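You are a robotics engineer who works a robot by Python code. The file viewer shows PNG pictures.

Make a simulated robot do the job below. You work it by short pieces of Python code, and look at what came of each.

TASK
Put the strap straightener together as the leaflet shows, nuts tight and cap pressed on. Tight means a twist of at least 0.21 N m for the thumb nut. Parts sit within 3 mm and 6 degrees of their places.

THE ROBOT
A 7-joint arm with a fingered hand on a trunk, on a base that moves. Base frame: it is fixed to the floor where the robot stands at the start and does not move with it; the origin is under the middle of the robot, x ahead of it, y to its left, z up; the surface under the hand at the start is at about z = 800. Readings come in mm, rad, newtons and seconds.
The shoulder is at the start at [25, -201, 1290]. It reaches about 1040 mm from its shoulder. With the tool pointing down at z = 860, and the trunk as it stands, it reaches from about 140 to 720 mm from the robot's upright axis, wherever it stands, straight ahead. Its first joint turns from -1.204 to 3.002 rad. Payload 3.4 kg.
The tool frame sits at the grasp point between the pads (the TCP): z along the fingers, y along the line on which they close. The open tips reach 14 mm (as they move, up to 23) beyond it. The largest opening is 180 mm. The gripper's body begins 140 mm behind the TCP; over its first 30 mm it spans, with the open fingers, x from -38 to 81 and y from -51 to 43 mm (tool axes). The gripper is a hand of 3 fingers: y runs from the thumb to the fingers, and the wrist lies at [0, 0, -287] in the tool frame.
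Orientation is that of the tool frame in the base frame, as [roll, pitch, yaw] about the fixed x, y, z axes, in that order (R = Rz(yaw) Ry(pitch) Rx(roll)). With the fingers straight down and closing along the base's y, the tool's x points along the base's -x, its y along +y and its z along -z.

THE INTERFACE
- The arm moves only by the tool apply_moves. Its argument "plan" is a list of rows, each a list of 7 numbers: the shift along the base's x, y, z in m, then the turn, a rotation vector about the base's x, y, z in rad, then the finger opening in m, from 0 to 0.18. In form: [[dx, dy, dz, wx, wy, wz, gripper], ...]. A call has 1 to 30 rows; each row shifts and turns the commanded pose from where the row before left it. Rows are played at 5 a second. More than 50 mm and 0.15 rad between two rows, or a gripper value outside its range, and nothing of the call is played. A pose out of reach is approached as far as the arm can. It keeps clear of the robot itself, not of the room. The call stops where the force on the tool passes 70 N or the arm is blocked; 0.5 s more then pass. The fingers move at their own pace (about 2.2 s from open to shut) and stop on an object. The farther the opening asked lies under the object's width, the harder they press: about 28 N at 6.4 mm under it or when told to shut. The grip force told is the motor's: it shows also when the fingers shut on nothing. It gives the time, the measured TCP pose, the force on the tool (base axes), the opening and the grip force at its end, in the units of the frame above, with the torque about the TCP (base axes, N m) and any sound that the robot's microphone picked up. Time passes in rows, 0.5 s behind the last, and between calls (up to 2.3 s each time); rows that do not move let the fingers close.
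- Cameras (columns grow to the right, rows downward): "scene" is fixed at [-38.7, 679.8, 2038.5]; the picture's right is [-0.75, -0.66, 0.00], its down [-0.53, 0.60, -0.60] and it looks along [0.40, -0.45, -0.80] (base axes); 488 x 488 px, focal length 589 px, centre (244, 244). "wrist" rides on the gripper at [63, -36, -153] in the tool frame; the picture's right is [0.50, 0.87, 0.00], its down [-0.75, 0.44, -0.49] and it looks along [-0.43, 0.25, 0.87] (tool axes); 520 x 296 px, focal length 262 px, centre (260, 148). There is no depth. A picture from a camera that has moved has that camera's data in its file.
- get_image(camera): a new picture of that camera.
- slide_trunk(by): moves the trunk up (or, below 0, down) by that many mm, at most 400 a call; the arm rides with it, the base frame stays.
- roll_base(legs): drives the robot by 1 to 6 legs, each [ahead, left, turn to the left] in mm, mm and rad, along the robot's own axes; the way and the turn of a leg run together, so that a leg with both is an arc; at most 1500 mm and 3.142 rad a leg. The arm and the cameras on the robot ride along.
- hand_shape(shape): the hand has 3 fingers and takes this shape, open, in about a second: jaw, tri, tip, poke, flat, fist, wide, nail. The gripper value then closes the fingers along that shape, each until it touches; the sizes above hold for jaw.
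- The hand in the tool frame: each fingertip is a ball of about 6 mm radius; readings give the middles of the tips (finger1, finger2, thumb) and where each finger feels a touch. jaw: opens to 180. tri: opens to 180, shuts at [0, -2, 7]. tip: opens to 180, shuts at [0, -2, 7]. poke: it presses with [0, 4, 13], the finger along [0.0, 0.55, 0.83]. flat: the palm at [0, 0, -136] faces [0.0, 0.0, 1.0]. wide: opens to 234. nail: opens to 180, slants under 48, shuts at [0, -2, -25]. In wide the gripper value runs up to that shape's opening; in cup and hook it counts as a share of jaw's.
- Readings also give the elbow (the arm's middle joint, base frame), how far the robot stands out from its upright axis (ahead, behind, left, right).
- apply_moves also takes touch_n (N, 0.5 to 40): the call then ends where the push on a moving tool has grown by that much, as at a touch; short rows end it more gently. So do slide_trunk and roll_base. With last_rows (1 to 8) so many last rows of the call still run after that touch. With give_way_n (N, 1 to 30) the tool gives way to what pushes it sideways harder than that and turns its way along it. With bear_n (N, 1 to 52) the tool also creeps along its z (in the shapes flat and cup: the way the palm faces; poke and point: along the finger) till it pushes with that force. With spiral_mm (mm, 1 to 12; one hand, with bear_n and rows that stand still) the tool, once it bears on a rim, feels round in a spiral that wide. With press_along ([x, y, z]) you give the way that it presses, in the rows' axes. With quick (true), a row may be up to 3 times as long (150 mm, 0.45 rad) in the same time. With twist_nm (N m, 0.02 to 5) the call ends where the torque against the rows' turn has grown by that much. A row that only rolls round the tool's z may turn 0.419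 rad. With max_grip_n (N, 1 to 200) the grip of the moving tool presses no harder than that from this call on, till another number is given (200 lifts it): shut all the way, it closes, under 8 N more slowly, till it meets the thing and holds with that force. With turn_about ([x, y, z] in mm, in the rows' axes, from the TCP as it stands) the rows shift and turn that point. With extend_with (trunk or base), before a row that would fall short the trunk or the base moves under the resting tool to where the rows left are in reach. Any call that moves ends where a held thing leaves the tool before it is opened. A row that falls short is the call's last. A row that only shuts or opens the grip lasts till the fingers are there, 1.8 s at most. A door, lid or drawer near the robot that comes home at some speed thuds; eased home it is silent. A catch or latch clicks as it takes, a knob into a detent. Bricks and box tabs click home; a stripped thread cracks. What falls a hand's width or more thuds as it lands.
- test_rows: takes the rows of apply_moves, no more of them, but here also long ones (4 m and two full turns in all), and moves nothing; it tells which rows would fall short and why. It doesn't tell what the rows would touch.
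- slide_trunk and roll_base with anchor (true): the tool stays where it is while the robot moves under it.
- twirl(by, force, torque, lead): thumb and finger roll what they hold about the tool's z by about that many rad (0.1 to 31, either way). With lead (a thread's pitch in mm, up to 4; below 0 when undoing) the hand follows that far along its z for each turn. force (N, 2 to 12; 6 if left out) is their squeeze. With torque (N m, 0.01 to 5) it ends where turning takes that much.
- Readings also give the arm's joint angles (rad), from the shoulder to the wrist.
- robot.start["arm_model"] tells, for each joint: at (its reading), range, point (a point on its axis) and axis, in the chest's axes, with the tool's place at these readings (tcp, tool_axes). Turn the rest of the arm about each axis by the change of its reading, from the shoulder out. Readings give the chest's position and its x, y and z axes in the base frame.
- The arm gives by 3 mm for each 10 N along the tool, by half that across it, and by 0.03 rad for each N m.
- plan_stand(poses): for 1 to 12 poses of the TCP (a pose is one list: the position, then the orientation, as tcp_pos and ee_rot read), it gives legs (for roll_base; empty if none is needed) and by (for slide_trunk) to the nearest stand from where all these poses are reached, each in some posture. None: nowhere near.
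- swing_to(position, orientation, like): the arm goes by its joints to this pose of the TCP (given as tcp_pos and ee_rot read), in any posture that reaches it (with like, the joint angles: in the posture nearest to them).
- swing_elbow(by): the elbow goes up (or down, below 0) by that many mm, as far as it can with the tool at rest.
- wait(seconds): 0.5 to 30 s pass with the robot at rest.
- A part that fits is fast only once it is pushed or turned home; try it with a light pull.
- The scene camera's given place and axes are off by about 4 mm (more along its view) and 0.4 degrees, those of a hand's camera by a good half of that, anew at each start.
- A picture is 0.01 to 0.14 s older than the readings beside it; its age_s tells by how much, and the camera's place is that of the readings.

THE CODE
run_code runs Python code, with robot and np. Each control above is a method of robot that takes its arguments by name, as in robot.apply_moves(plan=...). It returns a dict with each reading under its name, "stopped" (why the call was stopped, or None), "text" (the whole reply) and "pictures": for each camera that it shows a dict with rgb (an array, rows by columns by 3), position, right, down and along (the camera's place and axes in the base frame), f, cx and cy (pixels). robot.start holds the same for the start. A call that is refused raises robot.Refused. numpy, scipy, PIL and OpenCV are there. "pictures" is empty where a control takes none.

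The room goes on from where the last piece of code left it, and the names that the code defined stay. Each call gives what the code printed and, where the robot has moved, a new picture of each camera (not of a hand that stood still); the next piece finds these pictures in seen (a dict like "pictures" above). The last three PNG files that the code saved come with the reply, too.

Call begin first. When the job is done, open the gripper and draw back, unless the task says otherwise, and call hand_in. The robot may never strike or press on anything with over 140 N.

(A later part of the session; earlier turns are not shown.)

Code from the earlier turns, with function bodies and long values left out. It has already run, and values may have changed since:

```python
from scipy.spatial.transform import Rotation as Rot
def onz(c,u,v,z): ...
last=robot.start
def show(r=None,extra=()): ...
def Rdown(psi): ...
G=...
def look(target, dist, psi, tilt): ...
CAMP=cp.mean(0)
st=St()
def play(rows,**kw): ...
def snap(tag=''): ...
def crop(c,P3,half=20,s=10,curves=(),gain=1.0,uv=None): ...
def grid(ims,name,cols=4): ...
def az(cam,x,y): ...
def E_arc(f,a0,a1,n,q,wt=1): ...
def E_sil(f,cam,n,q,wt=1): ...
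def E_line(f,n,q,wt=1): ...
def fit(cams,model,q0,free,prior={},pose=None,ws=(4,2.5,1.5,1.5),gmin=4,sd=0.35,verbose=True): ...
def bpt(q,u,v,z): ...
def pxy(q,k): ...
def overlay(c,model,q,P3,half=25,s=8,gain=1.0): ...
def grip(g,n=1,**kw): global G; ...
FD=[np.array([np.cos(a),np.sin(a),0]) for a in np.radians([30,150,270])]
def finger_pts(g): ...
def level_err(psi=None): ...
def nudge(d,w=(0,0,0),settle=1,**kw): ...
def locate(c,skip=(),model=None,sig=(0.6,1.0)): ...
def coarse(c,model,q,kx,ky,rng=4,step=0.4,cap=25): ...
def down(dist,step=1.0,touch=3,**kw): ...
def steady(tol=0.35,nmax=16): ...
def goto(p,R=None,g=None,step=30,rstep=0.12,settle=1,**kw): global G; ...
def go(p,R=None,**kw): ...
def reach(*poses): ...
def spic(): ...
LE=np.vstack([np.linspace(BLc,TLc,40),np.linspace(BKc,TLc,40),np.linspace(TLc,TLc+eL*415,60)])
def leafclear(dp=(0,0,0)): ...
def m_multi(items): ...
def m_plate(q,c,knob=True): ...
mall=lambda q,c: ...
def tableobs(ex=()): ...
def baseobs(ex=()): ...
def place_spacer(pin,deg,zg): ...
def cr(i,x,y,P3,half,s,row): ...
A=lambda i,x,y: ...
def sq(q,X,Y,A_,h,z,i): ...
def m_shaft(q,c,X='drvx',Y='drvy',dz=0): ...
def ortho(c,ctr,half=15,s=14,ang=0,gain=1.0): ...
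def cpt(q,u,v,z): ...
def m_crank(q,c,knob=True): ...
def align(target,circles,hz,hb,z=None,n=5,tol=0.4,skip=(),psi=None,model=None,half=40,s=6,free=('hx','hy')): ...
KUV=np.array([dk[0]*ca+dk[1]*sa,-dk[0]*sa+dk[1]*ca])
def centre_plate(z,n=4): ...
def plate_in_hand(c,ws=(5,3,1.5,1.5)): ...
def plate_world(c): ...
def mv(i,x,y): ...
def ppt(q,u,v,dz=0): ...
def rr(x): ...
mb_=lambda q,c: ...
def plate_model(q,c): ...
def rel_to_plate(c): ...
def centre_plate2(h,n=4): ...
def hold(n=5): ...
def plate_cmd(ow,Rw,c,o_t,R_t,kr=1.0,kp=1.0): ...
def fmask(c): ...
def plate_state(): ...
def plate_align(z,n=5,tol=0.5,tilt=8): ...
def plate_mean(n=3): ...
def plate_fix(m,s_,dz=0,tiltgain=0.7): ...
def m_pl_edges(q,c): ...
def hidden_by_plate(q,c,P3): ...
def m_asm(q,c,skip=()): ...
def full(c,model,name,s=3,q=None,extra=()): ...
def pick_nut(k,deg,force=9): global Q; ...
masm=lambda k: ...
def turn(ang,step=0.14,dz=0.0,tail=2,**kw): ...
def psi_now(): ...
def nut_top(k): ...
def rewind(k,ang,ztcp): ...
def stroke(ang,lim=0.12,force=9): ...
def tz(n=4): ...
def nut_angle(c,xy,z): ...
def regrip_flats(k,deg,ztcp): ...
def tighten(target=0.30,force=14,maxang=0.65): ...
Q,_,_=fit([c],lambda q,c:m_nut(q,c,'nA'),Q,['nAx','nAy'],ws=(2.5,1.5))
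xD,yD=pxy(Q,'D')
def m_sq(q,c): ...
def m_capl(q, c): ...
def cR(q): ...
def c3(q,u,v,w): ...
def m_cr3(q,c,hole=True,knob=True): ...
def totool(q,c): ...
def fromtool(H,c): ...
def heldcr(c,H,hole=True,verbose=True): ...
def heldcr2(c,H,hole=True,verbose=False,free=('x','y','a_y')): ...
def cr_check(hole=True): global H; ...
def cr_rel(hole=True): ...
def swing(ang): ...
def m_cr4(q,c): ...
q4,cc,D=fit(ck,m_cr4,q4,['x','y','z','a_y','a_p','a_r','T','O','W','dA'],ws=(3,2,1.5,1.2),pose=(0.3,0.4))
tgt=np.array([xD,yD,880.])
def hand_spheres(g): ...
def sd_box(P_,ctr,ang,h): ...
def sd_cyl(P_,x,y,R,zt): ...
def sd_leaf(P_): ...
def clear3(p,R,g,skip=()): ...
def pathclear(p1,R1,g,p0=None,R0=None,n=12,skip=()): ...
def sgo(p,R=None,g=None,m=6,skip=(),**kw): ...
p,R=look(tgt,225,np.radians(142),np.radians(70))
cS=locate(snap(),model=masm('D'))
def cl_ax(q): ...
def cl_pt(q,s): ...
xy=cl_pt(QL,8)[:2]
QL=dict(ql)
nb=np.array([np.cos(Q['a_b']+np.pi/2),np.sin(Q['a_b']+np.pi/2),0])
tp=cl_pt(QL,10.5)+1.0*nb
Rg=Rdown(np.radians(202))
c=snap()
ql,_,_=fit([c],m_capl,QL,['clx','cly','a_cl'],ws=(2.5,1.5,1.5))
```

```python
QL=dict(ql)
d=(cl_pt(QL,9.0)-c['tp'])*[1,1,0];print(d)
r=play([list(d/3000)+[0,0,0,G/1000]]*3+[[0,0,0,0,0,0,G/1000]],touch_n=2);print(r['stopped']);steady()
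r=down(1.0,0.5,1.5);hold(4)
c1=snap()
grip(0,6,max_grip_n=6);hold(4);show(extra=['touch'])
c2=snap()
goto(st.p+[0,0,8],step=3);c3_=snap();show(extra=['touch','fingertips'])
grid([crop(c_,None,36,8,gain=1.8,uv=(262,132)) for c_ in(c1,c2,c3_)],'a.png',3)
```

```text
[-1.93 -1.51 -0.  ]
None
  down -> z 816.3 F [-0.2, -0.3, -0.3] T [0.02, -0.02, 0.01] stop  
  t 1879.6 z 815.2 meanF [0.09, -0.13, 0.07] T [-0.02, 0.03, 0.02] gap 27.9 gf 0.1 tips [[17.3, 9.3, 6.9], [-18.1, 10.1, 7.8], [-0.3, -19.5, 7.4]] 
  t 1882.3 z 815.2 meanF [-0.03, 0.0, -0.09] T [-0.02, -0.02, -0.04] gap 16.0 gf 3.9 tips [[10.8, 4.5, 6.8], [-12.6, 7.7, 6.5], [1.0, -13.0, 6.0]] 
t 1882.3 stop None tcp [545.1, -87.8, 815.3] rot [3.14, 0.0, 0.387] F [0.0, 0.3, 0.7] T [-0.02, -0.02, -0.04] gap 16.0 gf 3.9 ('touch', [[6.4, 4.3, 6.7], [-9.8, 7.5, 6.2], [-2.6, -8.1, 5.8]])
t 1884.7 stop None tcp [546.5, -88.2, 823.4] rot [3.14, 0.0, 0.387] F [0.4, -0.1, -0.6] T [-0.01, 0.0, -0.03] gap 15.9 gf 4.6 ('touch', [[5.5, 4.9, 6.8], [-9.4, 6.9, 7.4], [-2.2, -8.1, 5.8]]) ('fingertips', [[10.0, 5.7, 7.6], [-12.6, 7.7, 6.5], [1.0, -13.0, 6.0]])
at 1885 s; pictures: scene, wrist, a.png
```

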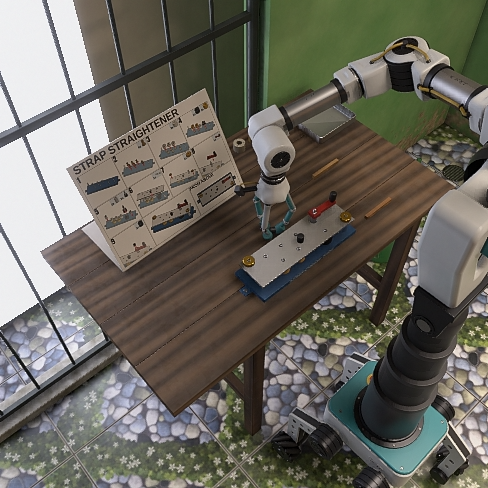

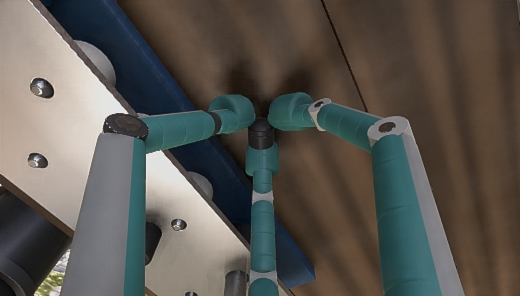

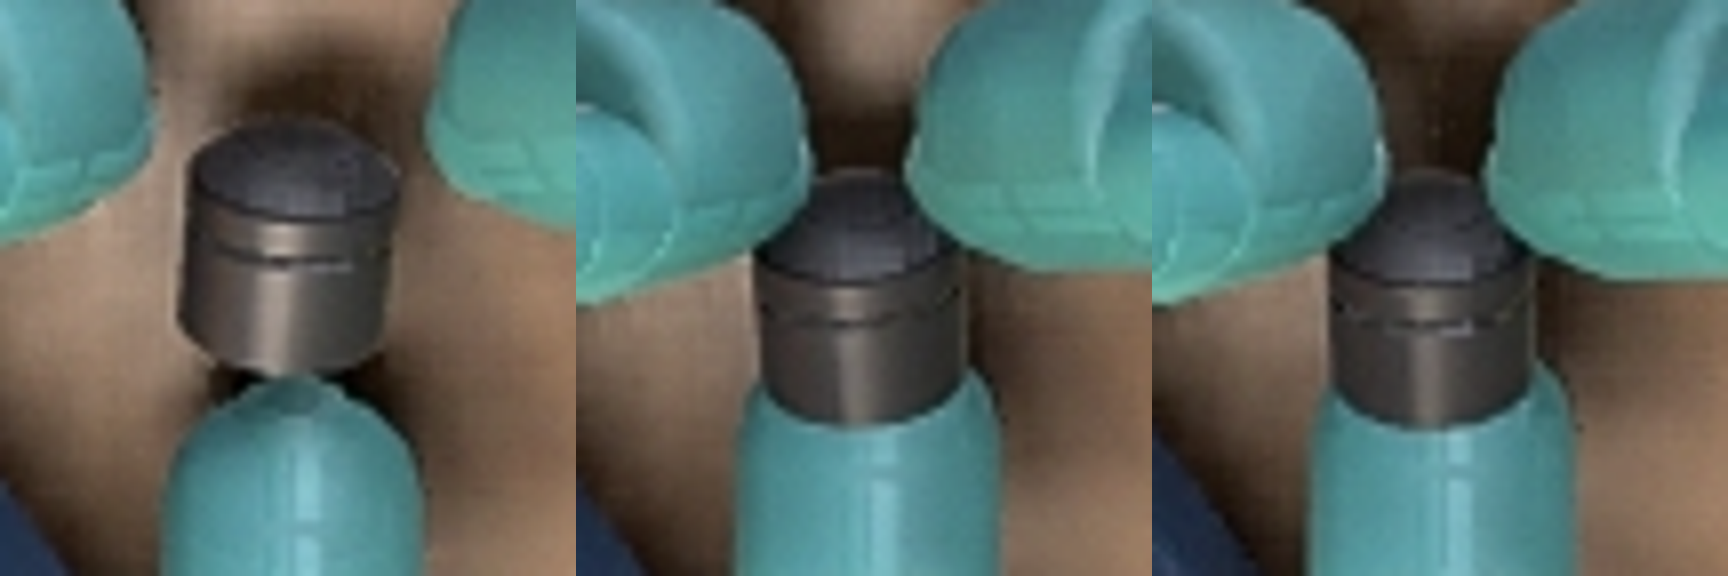

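```python
goto(st.p+[4,0,25],step=6,touch_n=3);goto(st.p+[25,-5,50],step=12);show()
sc=seen['scene']
for n,uv,z in[('bat1a',(313,175),808),('bat1b',(341,158),808),('bat2a',(365,217),808),('bat2b',(392,197),808),('trayA',(293,119),820),('trayB',(325,98),820),('trayC',(355,117),820),('trayD',(322,141),820),('tabL',(175,415),800),('tabL2',(41,248),800),('tabR',(454,183),800)]: print(n,onz(sc,*uv,z))
def Rtilt(th,beta): return Rot.from_rotvec(beta*np.array([-np.sin(th),np.cos(th),0])).as_matrix()@Rdown(th-np.radians(210))
for xy,th in[((590,-130),270),((590,-130),285),((580,-60),270),((650,-100),260),((650,220),235),((600,260),240),((580,250),225)]:
    th_=np.radians(th);R1=Rtilt(th_,0);R2=Rtilt(th_,np.radians(58));print(xy,th,clear3((*xy,816),R1,30,skip=('table',)),'\n   ',clear3((*xy,827),R2,26))
    reach(((*xy,900),R1),((*xy,816),R1),((*xy,850),R1),((*xy,850),R2),((*xy,826),R2))
```

```text
t 1890.4 stop None tcp [575.9, -92.9, 898.1] rot [3.14, 0.0, 0.387] F [0.6, -0.5, -0.3] T [-0.04, 0.01, 0.04] gap 16.2 gf 5.4
bat1a [ 583.96 -334.44  808.  ]
bat1b [ 563.43 -443.26  808.  ]
bat2a [ 383.63 -302.2   808.  ]
bat2b [ 367.76 -411.7   808.  ]
trayA [ 767.33 -473.33  820.  ]
trayB [ 752.3  -618.47  820.  ]
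trayC [ 628.76 -606.46  820.  ]
trayD [ 641.72 -453.38  820.  ]
tabL [382.68 423.48 800.  ]
tabL2 [965.81 336.57 800.  ]
tabR [ 266.06 -580.4   800.  ]
(590, -130) 270 {'plate': (30.2, 'link'), 'hub': (42.8, 'link'), 'base': (45.1, 'finger'), 'arm': (49.7, 'link')} 
    {'table': (0.3, 'finger'), 'base': (26.3, 'link'), 'plate': (34.1, 'link'), 'leaf': (52.0, 'link')}
every row is in reach
(590, -130) 285 {'plate': (43.0, 'link'), 'base': (53.2, 'finger'), 'hub': (55.5, 'link'), 'leaf': (59.0, 'link')} 
    {'table': (0.3, 'finger'), 'leaf': (35.2, 'link'), 'base': (44.8, 'link'), 'plate': (53.0, 'link')}
every row is in reach
(580, -60) 270 {'plate': (11.6, 'link'), 'base': (28.5, 'finger'), 'pknob': (49.7, 'link'), 'hub': (59.2, 'link')} 
    {'table': (0.3, 'finger'), 'base': (8.1, 'link'), 'plate': (14.7, 'link'), 'hub': (49.5, 'link')}
every row is in reach
(650, -100) 260 {'leaf': (19.4, 'link'), 'plate': (78.4, 'link'), 'base': (83.1, 'link'), 'hub': (99.1, 'link')} 
    {'table': (0.3, 'finger'), 'leaf': (3.7, 'link'), 'base': (70.3, 'link'), 'plate': (78.7, 'link')}
every row is in reach
(650, 220) 235 {'leaf': (66.0, 'finger'), 'nut1': (140.6, 'cam'), 'plate': (140.8, 'cam'), 'tabs': (153.9, 'link')} 
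    {'table': (0.3, 'finger'), 'plate': (1.1, 'cam'), 'nut1': (5.2, 'cam'), 'base': (11.5, 'cam')}
would fall short: row 1, 2, 3, 4 (row 1: joint 2 at its end (1 is at the shoulder); short by 51.0 mm and 0.471 rad; another posture of the arm reaches the last pose; with extend_with the robot looks for a place from which the rows are in reach)
(600, 260) 240 {'leaf': (112.1, 'link'), 'nut1': (145.4, 'cam'), 'plate': (147.0, 'cam'), 'base': (161.5, 'link')} 
    {'table': (0.3, 'finger'), 'plate': (6.8, 'cam'), 'nut1': (8.8, 'cam'), 'tabs': (18.4, 'cam')}
would fall short: row 1, 2, 3, 4 (row 1: joint 2 at its end (1 is at the shoulder); short by 61.0 mm and 0.524 rad; another posture of the arm reaches the last pose; with extend_with the robot looks for a place from which the rows are in reach)
(580, 250) 225 {'plate': (126.8, 'link'), 'base': (128.0, 'link'), 'leaf': (131.0, 'link'), 'tabs': (135.7, 'link')} 
    {'table': (0.3, 'finger'), 'plate': (16.7, 'cam'), 'tabs': (18.1, 'cam'), 'base': (29.4, 'cam')}
would fall short: row 1, 2, 3, 4, 5 (row 1: joint 7 at its end (1 is at the shoulder); short by 101.0 mm and 0.89 rad; another posture of the arm reaches the last pose; with extend_with the robot looks for a place from which the rows are in reach)
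at 1890 s; pictures: scene, wrist
```

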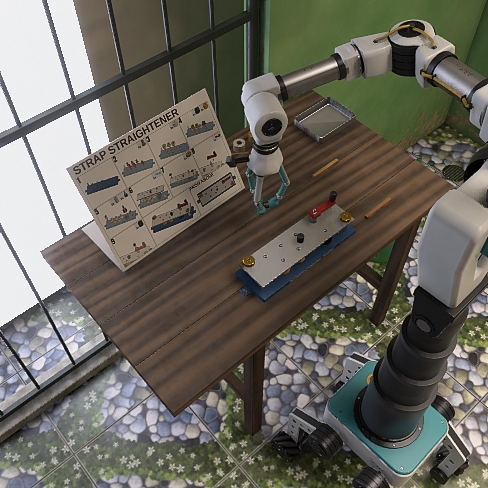

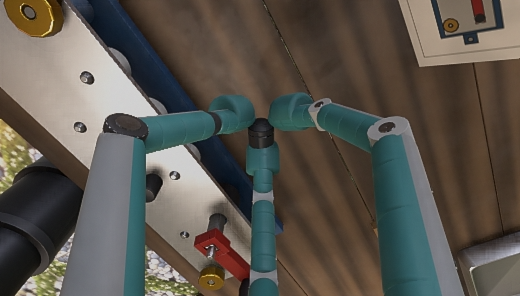

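```python
TH=np.radians(275);sgo((595,-110,880),Rdown(np.radians(245)),step=15);sgo((595,-110,830),step=12)
nudge((0,0,0),level_err());steady();print(st.rp,level_err())
r=down(st.rp[2]-817.5,1.5,2);steady();hold(3)
for i in range(4):
    if st.rp[2]<815.7: break
    r=down(min(1.0,st.rp[2]-815.3),0.5,1.5);hold(4)
    if last['mean force'][2]>0.7: break
c1=snap();grip(30,5);c2=snap();goto(st.p+[0,0,25],step=5);c3_=snap()
ql=dict(QL);ql.update(a_cl=TH-np.pi);o=np.r_[st.rp[:2]-9*cl_ax(ql)[:2]];ql.update(clx=o[0],cly=o[1])
ql=coarse(c3_,m_capl,ql,'clx','cly');ql,_,_=fit([c3_],m_capl,ql,['clx','cly','a_cl'],ws=(2.5,1.5,1.5))
grid([crop(c_,None,36,8,gain=1.8,uv=(262,132)) for c_ in(c1,c2)]+[overlay(c3_,m_capl,ql,cl_pt(ql,8),36,8,gain=1.8)],'a.png',3)
```

```text
[ 594.4  -110.19  829.04] [-0.  0.  0.]
  down -> z 818.4 F [-1.6, -0.1, 0.1] T [0.01, 0.02, -0.01] stop  
  t 1902.5 z 818.4 meanF [-0.2, -0.21, 0.37] T [0.01, 0.03, -0.02] gap 16.6 gf 6.1 tips [[9.5, 6.8, 7.0], [-10.5, 7.2, 6.2], [0.1, -11.5, 5.7]] 
  down -> z 817.0 F [-0.6, 0.4, -0.5] T [0.01, 0.0, -0.02] stop  
  t 1904.4 z 816.5 meanF [0.14, 0.07, 0.25] T [-0.03, 0.0, -0.03] gap 16.6 gf 5.4 tips [[9.5, 6.8, 7.0], [-10.5, 7.2, 6.2], [0.1, -11.5, 5.7]] 
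  down -> z 815.8 F [0.4, 0.0, -0.1] T [0.0, 0.0, -0.02] stop  
  t 1906.1 z 815.8 meanF [0.26, 0.23, 0.36] T [-0.01, 0.02, 0.0] gap 16.7 gf 5.9 tips [[9.5, 6.8, 7.0], [-10.5, 7.2, 6.2], [0.1, -11.5, 5.7]] 
  down -> z 815.8 F [0.8, -0.1, 0.0] T [-0.01, -0.01, -0.01] stop  
  t 1907.4 z 815.8 meanF [0.07, -0.15, 0.0] T [0.0, 0.02, -0.01] gap 16.4 gf 6.0 tips [[9.5, 6.8, 7.0], [-10.5, 7.2, 6.2], [0.1, -11.5, 5.7]] 
  down -> z 815.3 F [0.2, -0.3, 0.8] T [0.0, 0.02, -0.02] stop stopped in row 1: the force on the tool changed by as much as was aske 
  t 1909.4 z 815.1 meanF [0.09, -0.01, 0.52] T [0.01, 0.0, 0.0] gap 16.8 gf 6.0 tips [[9.5, 6.8, 7.0], [-10.5, 7.2, 6.2], [0.1, -11.5, 5.7]] 
clx=597.32±0.14 cly=-123.73±0.08 a_cl=1.6807±0.01 | n 41 med 0.22
at 1914 s; pictures: scene, wrist, a.png
```

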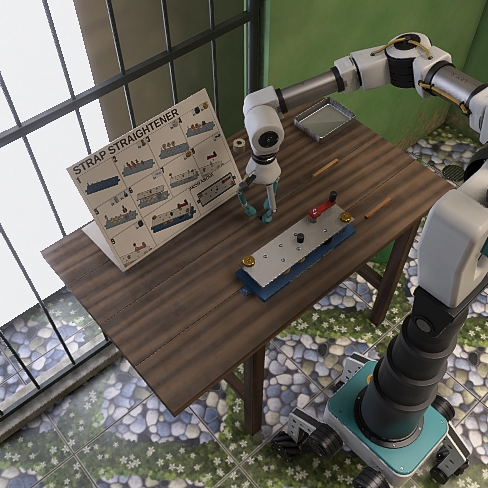

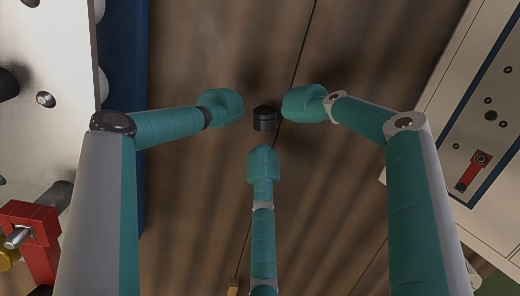

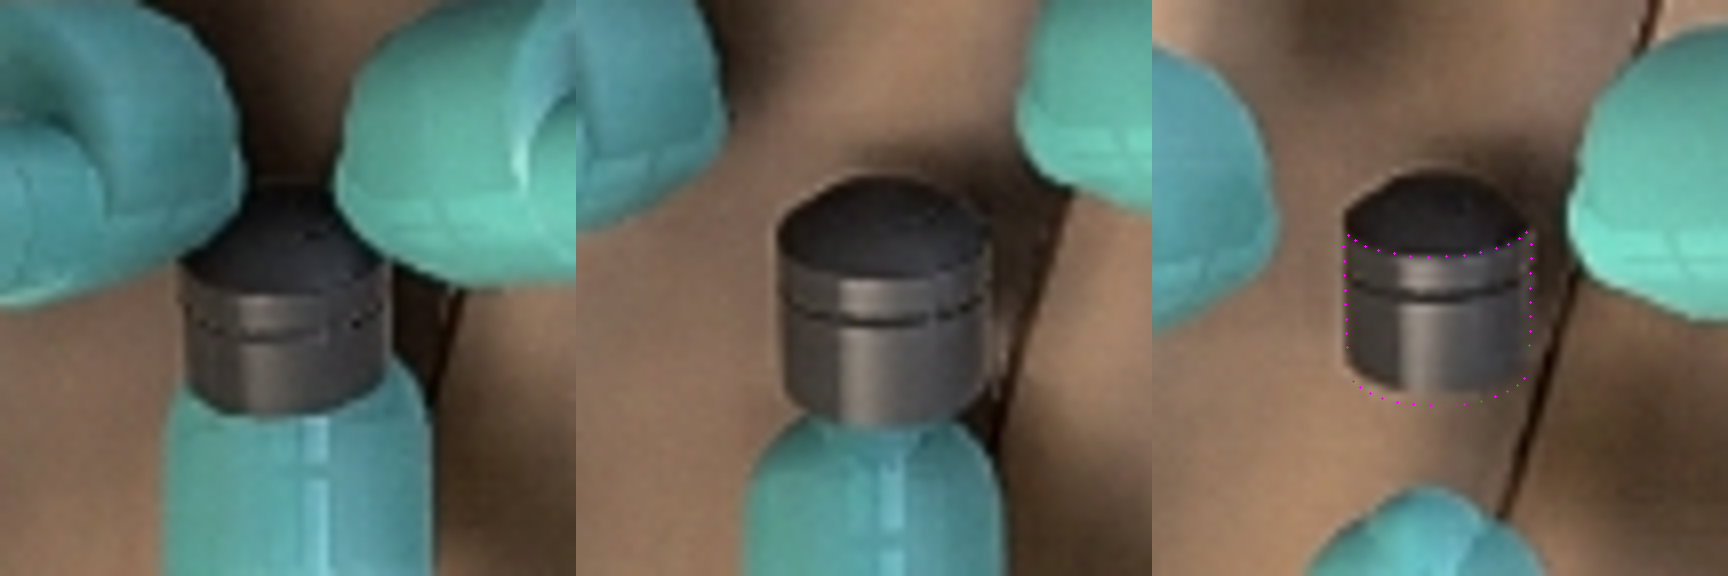

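```python
cap_views=[c3_]
sgo((596,-112,880),step=15);sgo((596,-112,880),Rdown(np.radians(156)));cap_views.append(snap());sgo((595,-103,880),Rdown(np.radians(66)))
sgo((595,-103,845),step=12);cap_views.append(snap())
ql,cc,_=fit(cap_views,m_capl,ql,['clx','cly','a_cl'],ws=(2.5,1.5,1.5),pose=(0.5,0.8));print(last['elbow'],last['joint angles'])
grid([overlay(c_,m_capl,ql,cl_pt(ql,8),25,10,gain=1.8) for c_ in cc],'a.png',3)
```

```text
clx=596.73±0.30 cly=-123.38±0.30 a_cl=1.6777±0.01 | n 124 med 0.2
[414.9, -403.3, 1213.6] [1.363, 0.377, -1.658, 1.395, -1.752, 1.368, 1.363]
at 1928 s; pictures: scene, wrist, a.png
```

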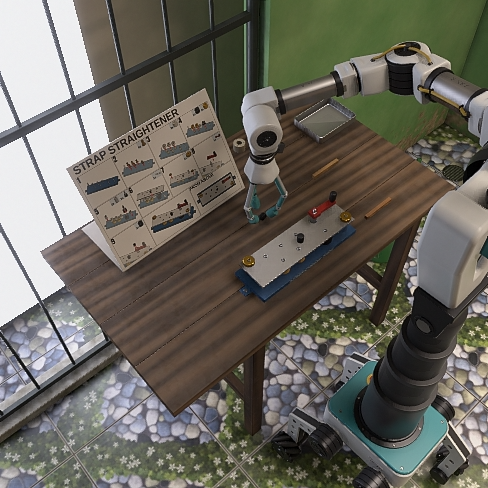

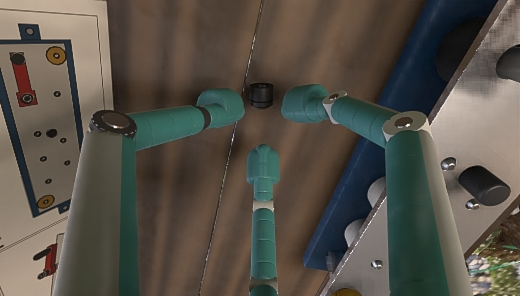

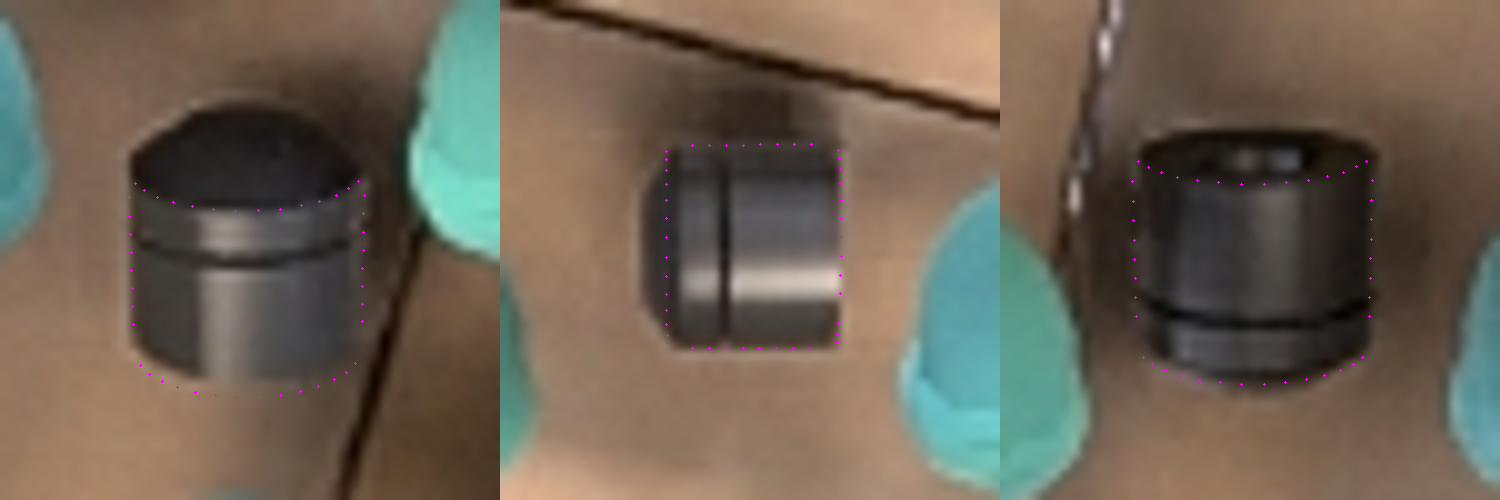

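```python
ql['clL']=14.2;QL=dict(ql);S0=19.5
def cl_centre(z,n=4,tol=0.45):
    for i in range(n):
        c=snap();ql,_,_=fit([c],m_capl,QL,['clx','cly'],ws=(2.5,1.5,1.5),verbose=False);d=(cl_pt(ql,S0)-c['tp'])*[1,1,0];print('  ',d,c['tp'],level_err()*1000,np.degrees(psi_now()))
        if np.linalg.norm(d)<tol: break
        nudge(d*0.7);steady()
    return c,ql
nudge((0,0,0),level_err());steady();cl_centre(845,2)
down(st.rp[2]-818,2,2.5);steady();c,ql=cl_centre(818)
for i in range(5):
    if st.rp[2]<815.9: break
    r=down(min(1.2,st.rp[2]-815.5),0.5,2);hold(4)
    if last['mean force'][2]>0.7: break
c1,ql=cl_centre(815.5,2,0.7)
grip(0,6,max_grip_n=6);hold(4);show(extra=['touch'])
c2=snap()
goto(st.p+[0,0,5],step=2);c3_=snap();show(extra=['touch','fingertips'])
grid([crop(c_,None,36,8,gain=1.8,uv=(262,122)) for c_ in(c1,c2,c3_)],'a.png',3)
```

```text
[ 0.91 -0.07 -0.  ] [ 593.99 -102.56  845.14] [ 2.45 -5.91  0.  ] 66.05429873398295
   [ 0.52  0.3  -0.  ] [ 594.49 -102.96  844.89] [ 2.47 -5.93  0.  ] 66.04884506253559
  down -> z 817.8 F [0.1, -0.3, 1.4] T [-0.05, 0.0, 0.0] stop  
   [-0.55 -0.26 -0.  ] [ 594.96 -103.6   817.57] [ 3.05 -6.6   0.  ] 66.09154189667485
   [ 0.55 -0.04 -0.  ] [ 594.19 -103.87  817.7 ] [ 3.32 -5.7   0.  ] 66.06949270669003
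   [-0.39 -0.13 -0.  ] [ 595.06 -103.71  818.61] [ 3.2  -5.57  0.  ] 66.05228544505206
  down -> z 816.8 F [-0.7, -0.2, -0.1] T [0.02, 0.03, 0.0] stop  
  t 1939.3 z 816.7 meanF [0.02, 0.0, 0.13] T [0.03, 0.02, 0.02] gap 28.5 gf 0.1 tips [[18.9, 9.9, 8.5], [-17.7, 10.6, 7.5], [0.0, -21.0, 7.0]] 
  down -> z 815.8 F [0.4, 0.4, 0.4] T [-0.02, 0.01, -0.01] stop  
  t 1941.0 z 815.7 meanF [-0.27, -0.03, 0.17] T [0.02, 0.02, -0.04] gap 28.5 gf 0.0 tips [[18.9, 9.9, 8.5], [-17.7, 10.6, 7.5], [0.0, -21.0, 7.0]] 
   [-0.78 -0.23 -0.  ] [ 594.7  -103.17  815.7 ] [ 3.37 -5.76  0.  ] 66.05398022656519
   [-0.2   0.62 -0.  ] [ 593.73 -104.36  815.53] [ 2.43 -5.52  0.  ] 66.10741683154912
  t 1944.6 z 816.1 meanF [-0.23, -0.09, 0.01] T [-0.01, 0.01, 0.02] gap 13.5 gf 5.2 tips [[13.4, 8.8, 7.4], [-3.2, 2.1, 6.2], [0.0, -13.7, 7.0]] 
t 1944.6 stop None tcp [594.6, -104.0, 816.2] rot [3.138, -0.005, -1.988] F [-0.5, 0.4, 0.4] T [-0.01, 0.01, 0.02] gap 13.5 gf 5.2 ('touch', [[10.5, 5.0, 7.4], [1.2, 0.2, 6.9], [1.4, -10.8, 6.9]])
t 1947.0 stop None tcp [593.5, -104.2, 820.6] rot [3.138, -0.005, -1.988] F [0.0, -0.2, 1.1] T [0.01, 0.04, -0.01] gap 12.4 gf 6.3 ('touch', [[11.0, 4.9, 6.9], [0.9, 0.5, 7.1], [1.9, -11.5, 6.5]]) ('fingertips', [[13.5, 7.9, 7.6], [-3.2, 2.1, 6.2], [0.0, -13.7, 7.0]])
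at 1947 s; pictures: scene, wrist, a.png
```

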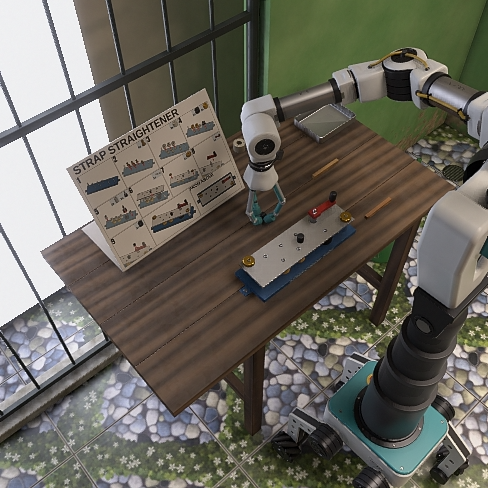

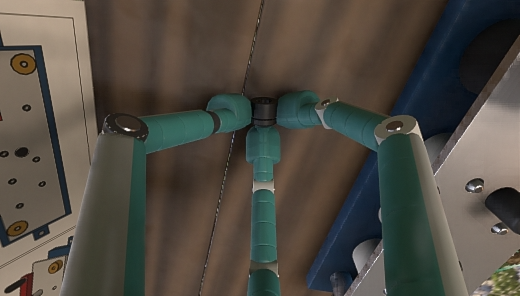

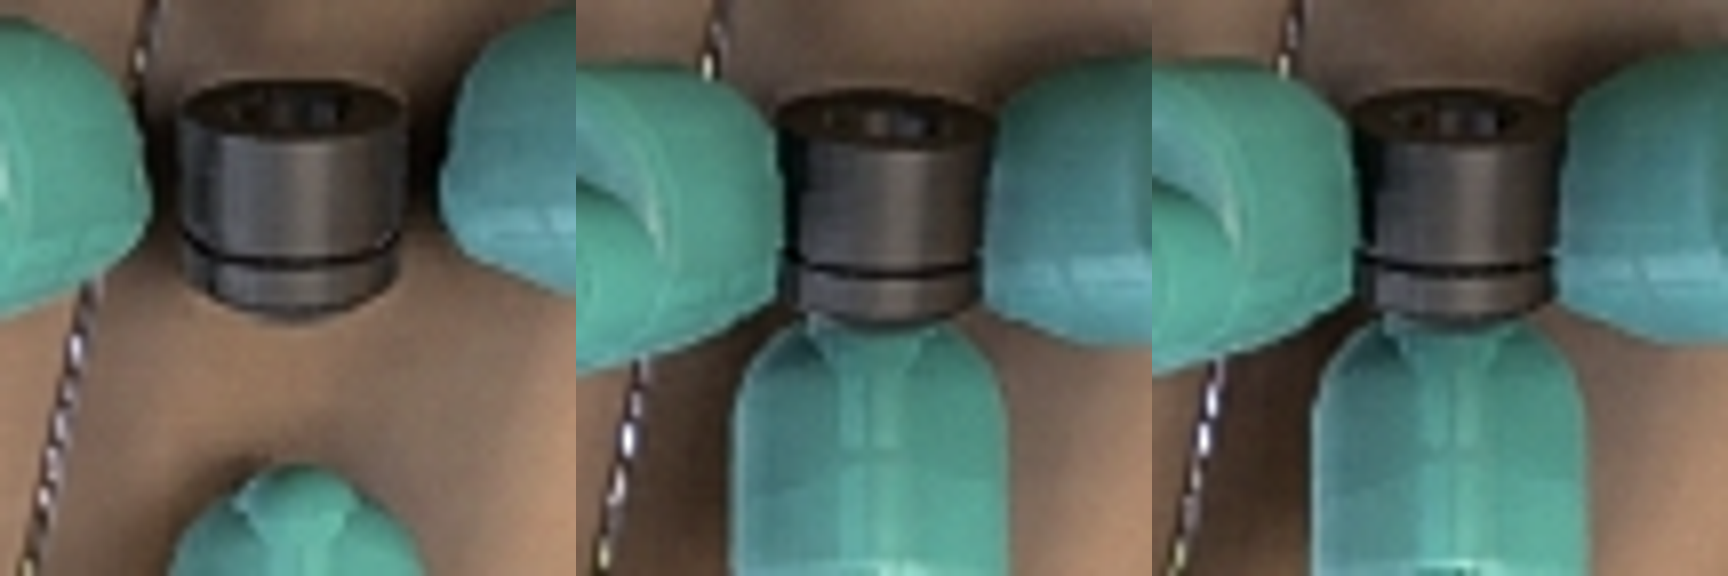

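```python
def m_capw(q,c):
    # cap in any pose: origin at the middle of the open end, axis (to the dome) by azimuth a_z and elevation a_e
    ax=lambda q:np.array([np.cos(q['a_e'])*np.cos(q['a_z']),np.cos(q['a_e'])*np.sin(q['a_z']),np.sin(q['a_e'])]);ctr=lambda q,s:np.array([q['x'],q['y'],q['z']])+ax(q)*s
    v=c['position']-ctr(q,5);al=v@ax(q);v=v-ax(q)*al;Dd=np.linalg.norm(v);v/=Dd
    def rad(q,t):
        e1=v-ax(q)*(v@ax(q));e1/=np.linalg.norm(e1);e2=np.cross(ax(q),e1);return np.cos(t)[...,None]*e1+np.sin(t)[...,None]*e2
    arc=lambda s,r,t0,t1,n,w=1:(lambda q,t=np.linspace(t0,t1,n):ctr(q,s)+r*rad(q,t),rad(q,np.linspace(t0,t1,n)+np.pi/2),w)
    els=[arc(0,8.85,-1.1,1.1,14),arc(9.7,8.85,-1.0,1.0,12)]
    if al<-15: els.append(arc(0,8.85,np.pi-1.2,np.pi+1.2,14))
    else: els.append(arc(14.2,8.85,-1.0,1.0,12))
    b=np.arccos(8.85/Dd)
    els+=[E_line(lambda q,t=t:(ctr(q,1.5)+8.85*rad(q,np.array(t)),ctr(q,12.5)+8.85*rad(q,np.array(t))),8,q,0.7) for t in(b,-b)]
    return els
c=c3_;o=c['tp']+c['tR']@np.array([0.866*18.5,-0.5*18.5,7]);qw=dict(x=o[0],y=o[1],z=o[2],a_z=QL['a_cl'],a_e=0.)
qw,_,_=fit([c],m_capw,qw,['x','y','a_z','a_e'],ws=(2.5,1.5,1.2),prior=dict(a_e=0.1))
capax=lambda q:np.array([np.cos(q['a_e'])*np.cos(q['a_z']),np.cos(q['a_e'])*np.sin(q['a_z']),np.sin(q['a_e'])])
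HCp=c['tR'].T@(np.array([qw['x'],qw['y'],qw['z']])-c['tp']);HCa=c['tR'].T@capax(qw);print(HCp,HCa)
ims=[overlay(c,m_capw,qw,np.array([qw['x'],qw['y'],qw['z']])+7*capax(qw),30,9,gain=1.8)]
TH=QL['a_cl']+np.pi;B=np.radians(60);RT=Rtilt(TH,B)
def caplow(R):
    a=R@HCa;return (R@HCp)[2]-8.85*np.hypot(a[0],a[1]),np.degrees(np.arccos(a[2]))
for b in(55,60,65): 
    R_=Rtilt(TH,np.radians(b));print(b,caplow(R_),clear3((594,-104,830),R_,np.array([18,0,18])))
goto(st.p+[0,0,35],step=8)
print(sgo((594,-100,858),RT,rstep=0.07),last['elbow'],last['joint angles']);show(extra=['touch','fingertips'])
c=snap();ims.append(crop(c,None,30,9,gain=1.8,uv=(262,112)));grid(ims,'a.png',2)
```

```text
x=594.00±0.26 y=-121.62±0.06 a_z=1.6428±0.01 a_e=0.0659±0.01 | n 30 med 0.09
[16.01 -7.86  7.  ] [-0.88  0.47 -0.07]
55 (np.float64(-23.162967811068143), np.float64(31.103123572049967)) {'table': (5.3, 'finger'), 'base': (39.0, 'link'), 'leaf': (44.5, 'link'), 'plate': (45.0, 'link')}
60 (np.float64(-22.805401890001274), np.float64(26.11537561441307)) {'table': (4.9, 'finger'), 'base': (37.5, 'link'), 'leaf': (42.2, 'link'), 'plate': (45.0, 'link')}
65 (np.float64(-22.275183601025248), np.float64(21.132940694519476)) {'table': (-1.9, 'cam'), 'base': (36.4, 'link'), 'leaf': (40.3, 'link'), 'plate': (44.8, 'link')}
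('table', (36.8, 'finger'), np.float64(0.73)) [294.4, -478.7, 1082.1] [0.838, 0.62, -1.208, 1.138, -0.953, 1.164, 0.356]
t 1955.8 stop None tcp [594.3, -98.6, 858.6] rot [2.429, 0.847, -2.315] F [-0.5, -0.8, 0.1] T [0.03, 0.04, 0.01] gap 13.4 gf 6.9 ('touch', [[11.3, 4.7, 6.8], [1.0, 0.1, 6.5], [2.3, -10.8, 7.1]]) ('fingertips', [[12.6, 7.7, 6.3], [-3.5, 2.7, 7.4], [0.0, -13.7, 7.0]])
at 1956 s; pictures: scene, wrist, a.png
```

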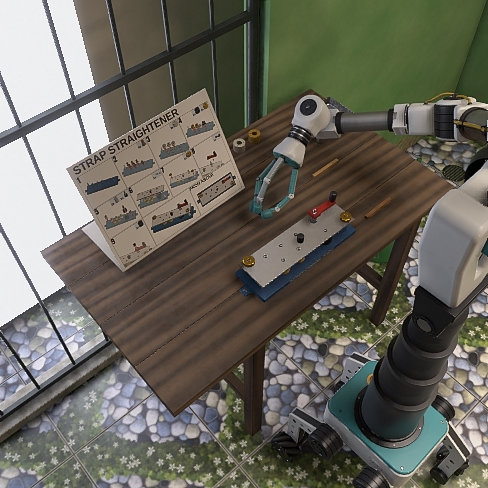

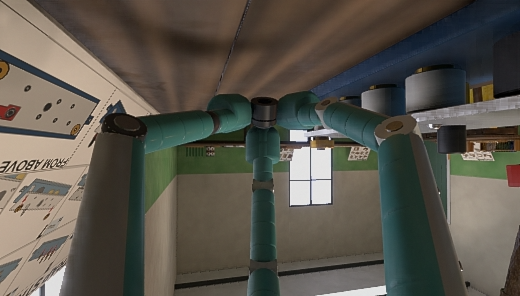

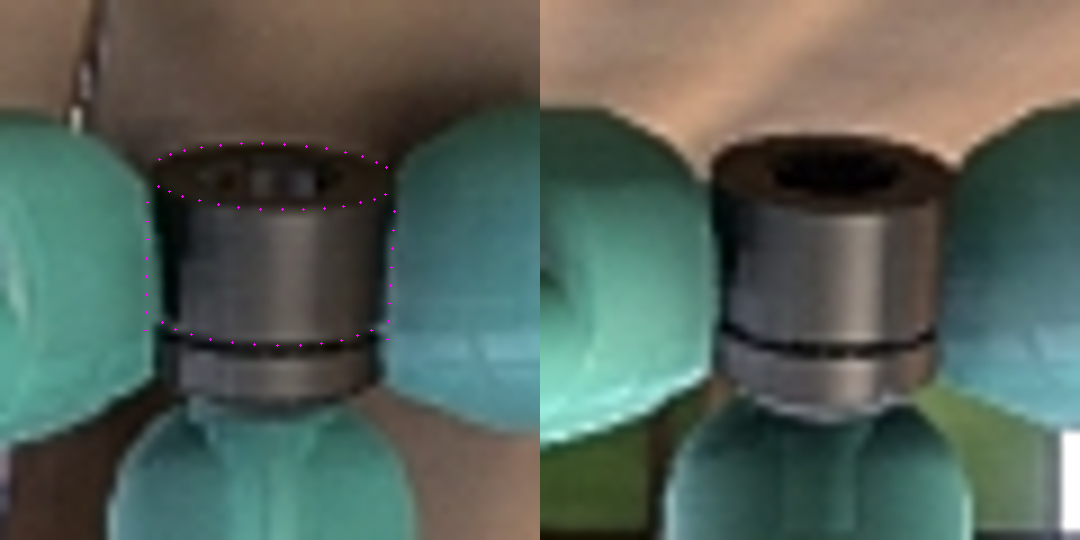

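```python
down(st.rp[2]-832,2,2.5);steady();hold(3)
for i in range(12):
    r=down(1.0,0.5,2);hold(4)
    if last['mean force'][2]>0.8 or st.rp[2]<821: break
show(extra=['touch','elbow']);c=snap()
crop(c,None,60,8,gain=1.5,uv=(262,112)).rotate(180).save('a.png')
```

```text
down -> z 832.4 F [0.4, 0.2, 0.3] T [-0.01, 0.01, 0.01] stop  
  t 1960.1 z 832.4 meanF [0.23, -0.16, 0.07] T [0.02, 0.0, 0.01] gap 13.6 gf 6.0 tips [[12.6, 7.8, 6.5], [-3.5, 1.4, 6.5], [0.0, -13.7, 7.0]] 
  down -> z 831.4 F [-0.9, 0.3, 0.3] T [0.02, -0.01, 0.01] stop  
  t 1961.6 z 831.3 meanF [-0.06, -0.26, -0.23] T [0.0, 0.03, 0.02] gap 13.6 gf 5.9 tips [[12.6, 7.8, 6.5], [-3.5, 1.4, 6.5], [0.0, -13.7, 7.0]] 
  down -> z 830.6 F [0.7, 0.0, 0.6] T [-0.01, 0.03, -0.03] stop  
  t 1963.3 z 830.9 meanF [0.07, 0.01, 0.06] T [0.02, 0.02, -0.01] gap 12.3 gf 5.3 tips [[13.7, 7.9, 6.4], [-2.7, 0.7, 7.7], [-0.5, -14.6, 7.6]] 
  down -> z 829.5 F [0.3, -0.1, -0.5] T [0.03, 0.0, 0.0] stop  
  t 1965.1 z 829.4 meanF [-0.24, 0.07, -0.17] T [0.0, 0.02, 0.02] gap 13.8 gf 6.0 tips [[13.7, 7.9, 6.4], [-2.6, 2.3, 5.8], [-0.5, -14.6, 7.6]] 
  down -> z 828.2 F [-0.4, -0.2, 1.1] T [-0.01, 0.01, 0.01] stop  
  t 1967.0 z 828.5 meanF [-0.04, 0.12, -0.02] T [0.0, -0.02, 0.03] gap 13.5 gf 6.2 tips [[13.7, 7.9, 6.4], [-2.3, 1.8, 6.0], [0.3, -13.9, 7.7]] 
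  down -> z 826.6 F [0.0, 0.1, 0.3] T [0.0, 0.04, -0.01] stop  
  t 1968.9 z 826.6 meanF [-0.23, -0.1, -0.04] T [0.0, 0.0, -0.01] gap 13.5 gf 6.0 tips [[13.7, 7.9, 6.4], [-2.3, 1.8, 6.0], [0.3, -13.9, 7.7]] 
  down -> z 826.5 F [-0.4, -0.1, 0.8] T [-0.02, -0.01, 0.02] stop  
  t 1970.5 z 826.4 meanF [-0.26, -0.1, -0.18] T [0.01, 0.01, 0.01] gap 13.6 gf 5.9 tips [[11.6, 8.1, 7.7], [-4.3, 2.2, 6.0], [0.3, -13.9, 7.7]] 
  down -> z 824.0 F [0.4, -0.7, -0.5] T [-0.02, -0.01, 0.0] stop  
  t 1972.4 z 824.1 meanF [0.09, -0.12, -0.24] T [-0.01, 0.02, 0.02] gap 13.8 gf 6.1 tips [[11.6, 8.1, 7.7], [-2.5, 2.7, 6.3], [0.3, -13.9, 7.7]] 
  down -> z 824.1 F [0.0, 0.3, 0.7] T [0.0, -0.02, 0.03] stop  
  t 1973.9 z 824.2 meanF [0.09, 0.09, -0.08] T [0.01, 0.01, 0.02] gap 13.8 gf 6.5 tips [[11.6, 8.1, 7.7], [-2.5, 2.7, 6.3], [0.3, -13.9, 7.7]] 
  down -> z 822.9 F [1.1, 0.2, -0.8] T [0.0, 0.05, -0.03] stop  
  t 1975.6 z 822.8 meanF [0.01, -0.12, 0.27] T [0.01, 0.0, 0.03] gap 13.8 gf 6.5 tips [[11.6, 8.1, 7.7], [-2.5, 2.7, 6.3], [0.3, -13.9, 7.7]] 
  down -> z 822.9 F [0.1, 0.7, -0.3] T [0.02, 0.0, 0.03] stop  
  t 1977.1 z 822.9 meanF [-0.13, 0.13, -0.17] T [0.0, -0.01, -0.03] gap 13.8 gf 5.8 tips [[11.6, 8.1, 7.7], [-2.5, 2.7, 6.3], [0.3, -13.9, 7.7]] 
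  down -> z 822.4 F [1.0, 0.4, 1.8] T [0.01, -0.06, -0.03] stop  
  t 1978.6 z 822.1 meanF [1.07, -0.3, 2.5] T [-0.02, -0.02, 0.0] gap 13.8 gf 5.9 tips [[11.6, 8.1, 7.7], [-4.0, 1.6, 6.7], [0.3, -13.9, 7.7]] 
t 1978.6 stop None tcp [593.8, -100.0, 822.1] rot [2.43, 0.848, -2.313] F [1.0, -0.7, 2.0] T [-0.02, -0.02, 0.0] gap 13.8 gf 5.9 ('touch', [[10.9, 5.1, 7.4], [-0.1, 0.0, 7.4], [1.4, -11.0, 6.9]]) ('elbow', [296.2, -460.0, 1066.1])
at 1979 s; pictures: scene, wrist, a.png
```

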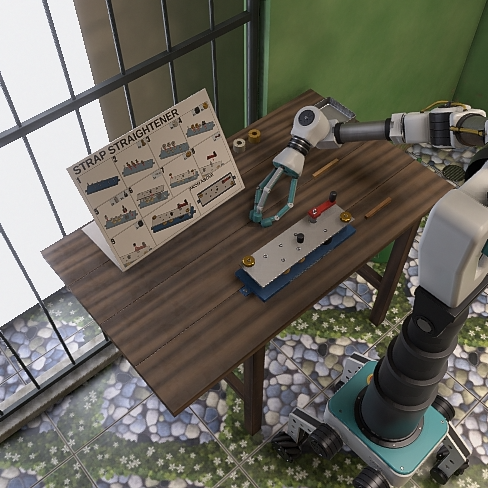

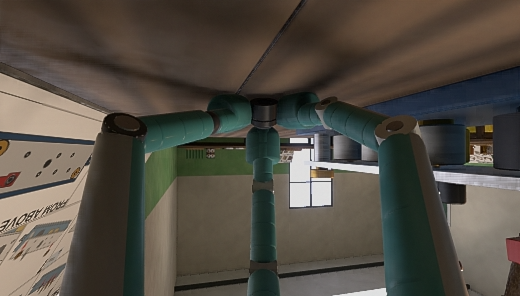

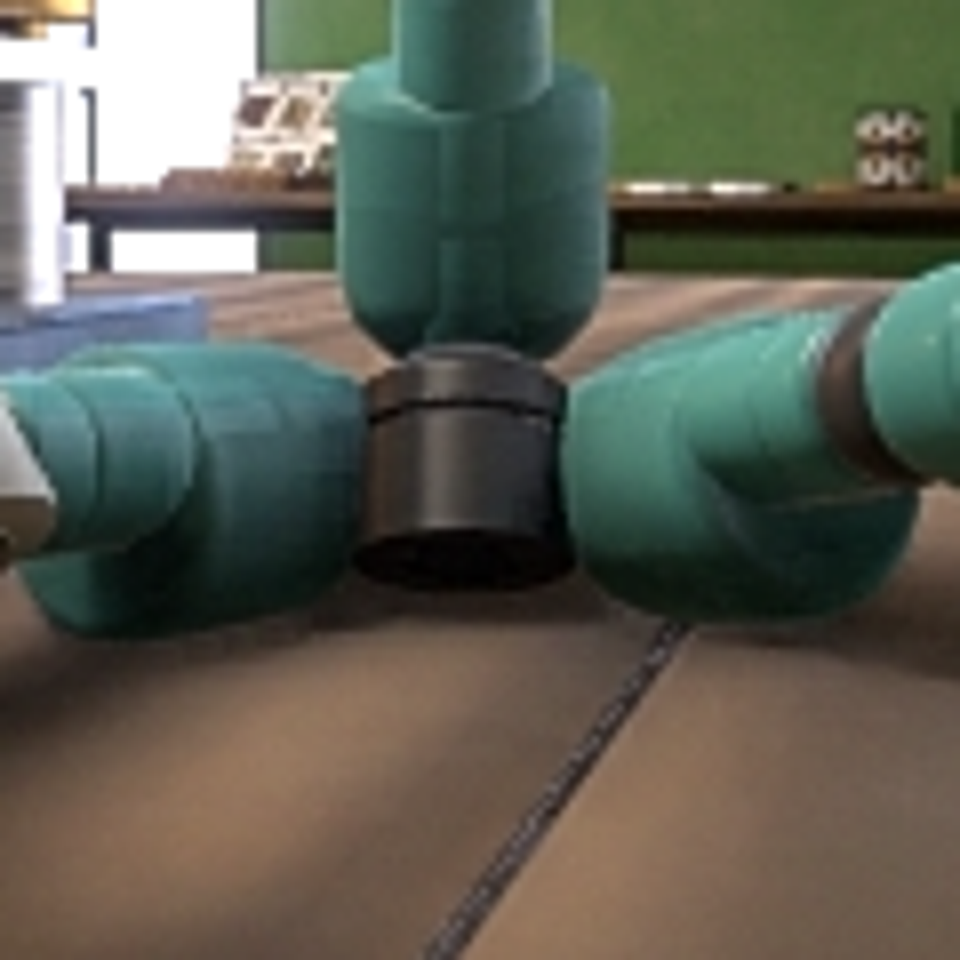

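```python
nudge((0,0,0.7));hold(4)
G=24;play([[0,0,0.0003,0,0,0,0.024]]*2+[[0,0,0,0,0,0,0.024]]*4);hold(3);show(extra=['touch','sound']);c1=snap()
crop(c1,None,60,8,gain=1.5,uv=(262,112)).rotate(180).save('a.png')
```

```text
t 1980.2 z 822.4 meanF [0.4, 0.02, 1.51] T [-0.05, 0.01, 0.01] gap 13.8 gf 5.8 tips [[11.6, 8.1, 7.7], [-4.4, 1.0, 5.6], [0.3, -13.9, 7.7]] 
  t 1982.9 z 822.6 meanF [0.39, 0.16, -0.3] T [0.01, -0.02, -0.01] gap 25.2 gf 0.0 tips [[15.6, 10.2, 6.8], [-15.2, 8.5, 7.6], [-0.4, -17.6, 6.8]] 
t 1982.9 stop None tcp [594.1, -100.3, 822.5] rot [2.43, 0.847, -2.315] F [-0.2, -0.3, -0.5] T [0.01, -0.02, -0.01] gap 25.2 gf 0.0 ('touch', None) ('sound', None)
at 1983 s; pictures: scene, wrist, a.png
```

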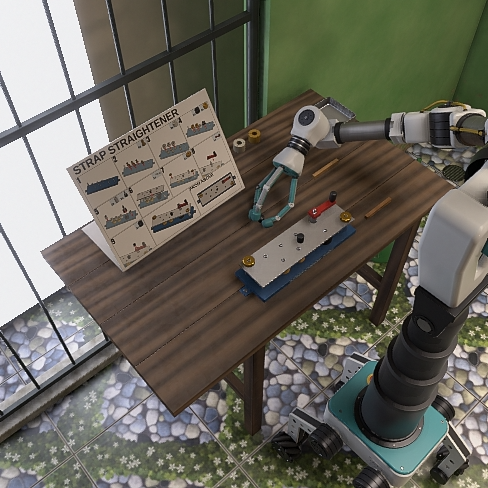

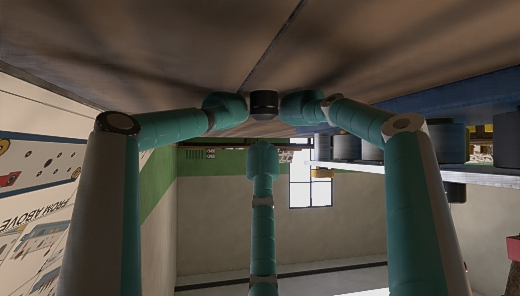

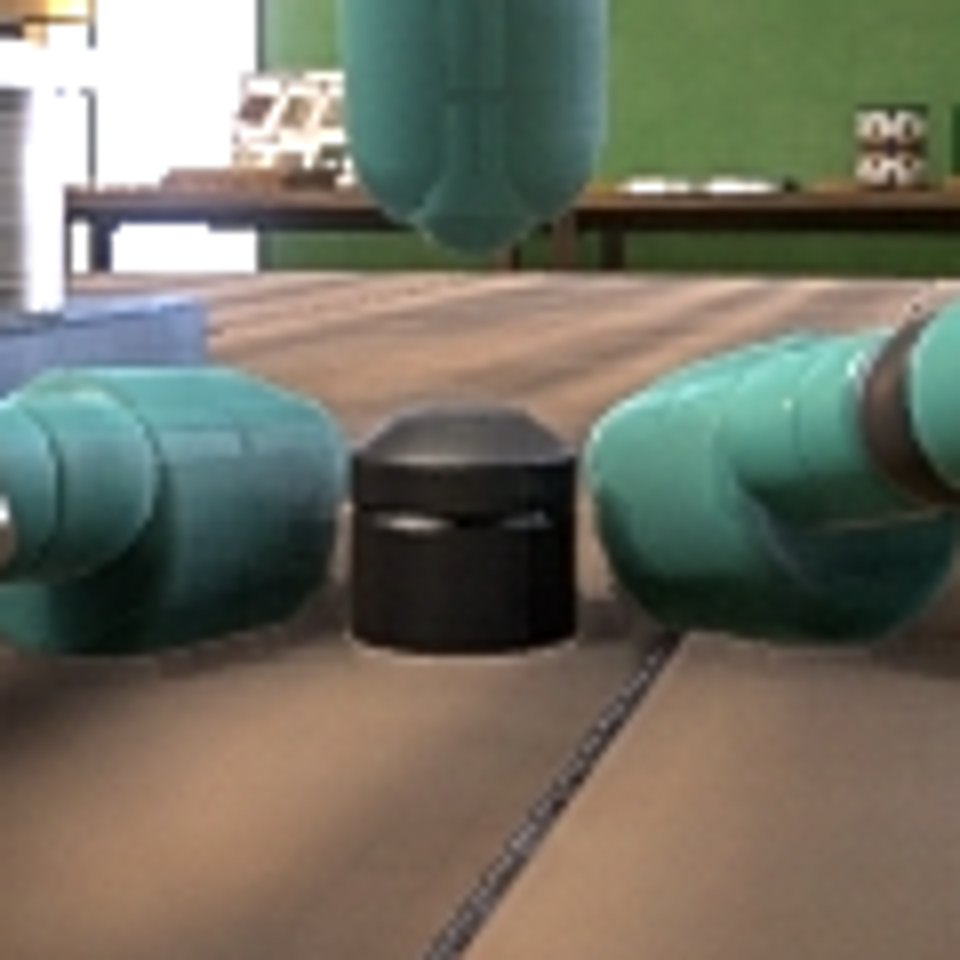

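```python
G=34;play([[0,0,0.0015,0,0,0,0.028],[0,0,0.0015,0,0,0,0.031],[0,0,0.0015,0,0,0,0.034]]+[[0,0,0.001,0,0,0,0.034]]*3,touch_n=3)
goto(st.p+[0,0,45],step=8);cside=snap()
sgo((595,-104,880),Rdown(np.radians(66)),rstep=0.1);print(last['elbow'])
p0=onz(c1,260,91.5,800);print(p0)
Q.update(capx=595.,capy=-104.,capz=800.3,caH=14.,caR=8.85)
sgo((595,-104,850),step=12);c=snap()
def m_cap2(q,c,k='cap'):
    x,y=q['capx'],q['capy'];a=az(c,x,y)
    return [E_arc(lambda q:(q['capx'],q['capy'],q['capz'],q['caR']),a-1.3,a+1.3,14,q),E_arc(lambda q:(q['capx'],q['capy'],q['capz']+14,q['caR']),a+1.7,a+2*np.pi-1.7,14,q),E_sil(lambda q:(q['capx'],q['capy'],q['capz']+2,q['capz']+13,q['caR']),c,5,q)]
q=coarse(c,m_cap2,Q,'capx','capy',rng=9);q,_,_=fit([c],m_cap2,q,['capx','capy'],ws=(2,1.5,1.2));Q.update(capx=q['capx'],capy=q['capy'])
overlay(c,m_cap2,Q,np.array([Q['capx'],Q['capy'],808]),30,12,gain=1.8).save('a.png')
```

```text
[416.8, -407.0, 1235.4]
[ 596.77 -112.26  800.  ]
capx=594.23±0.07 capy=-108.03±0.07 | n 37 med 0.06
at 1994 s; pictures: scene, wrist, a.png
```

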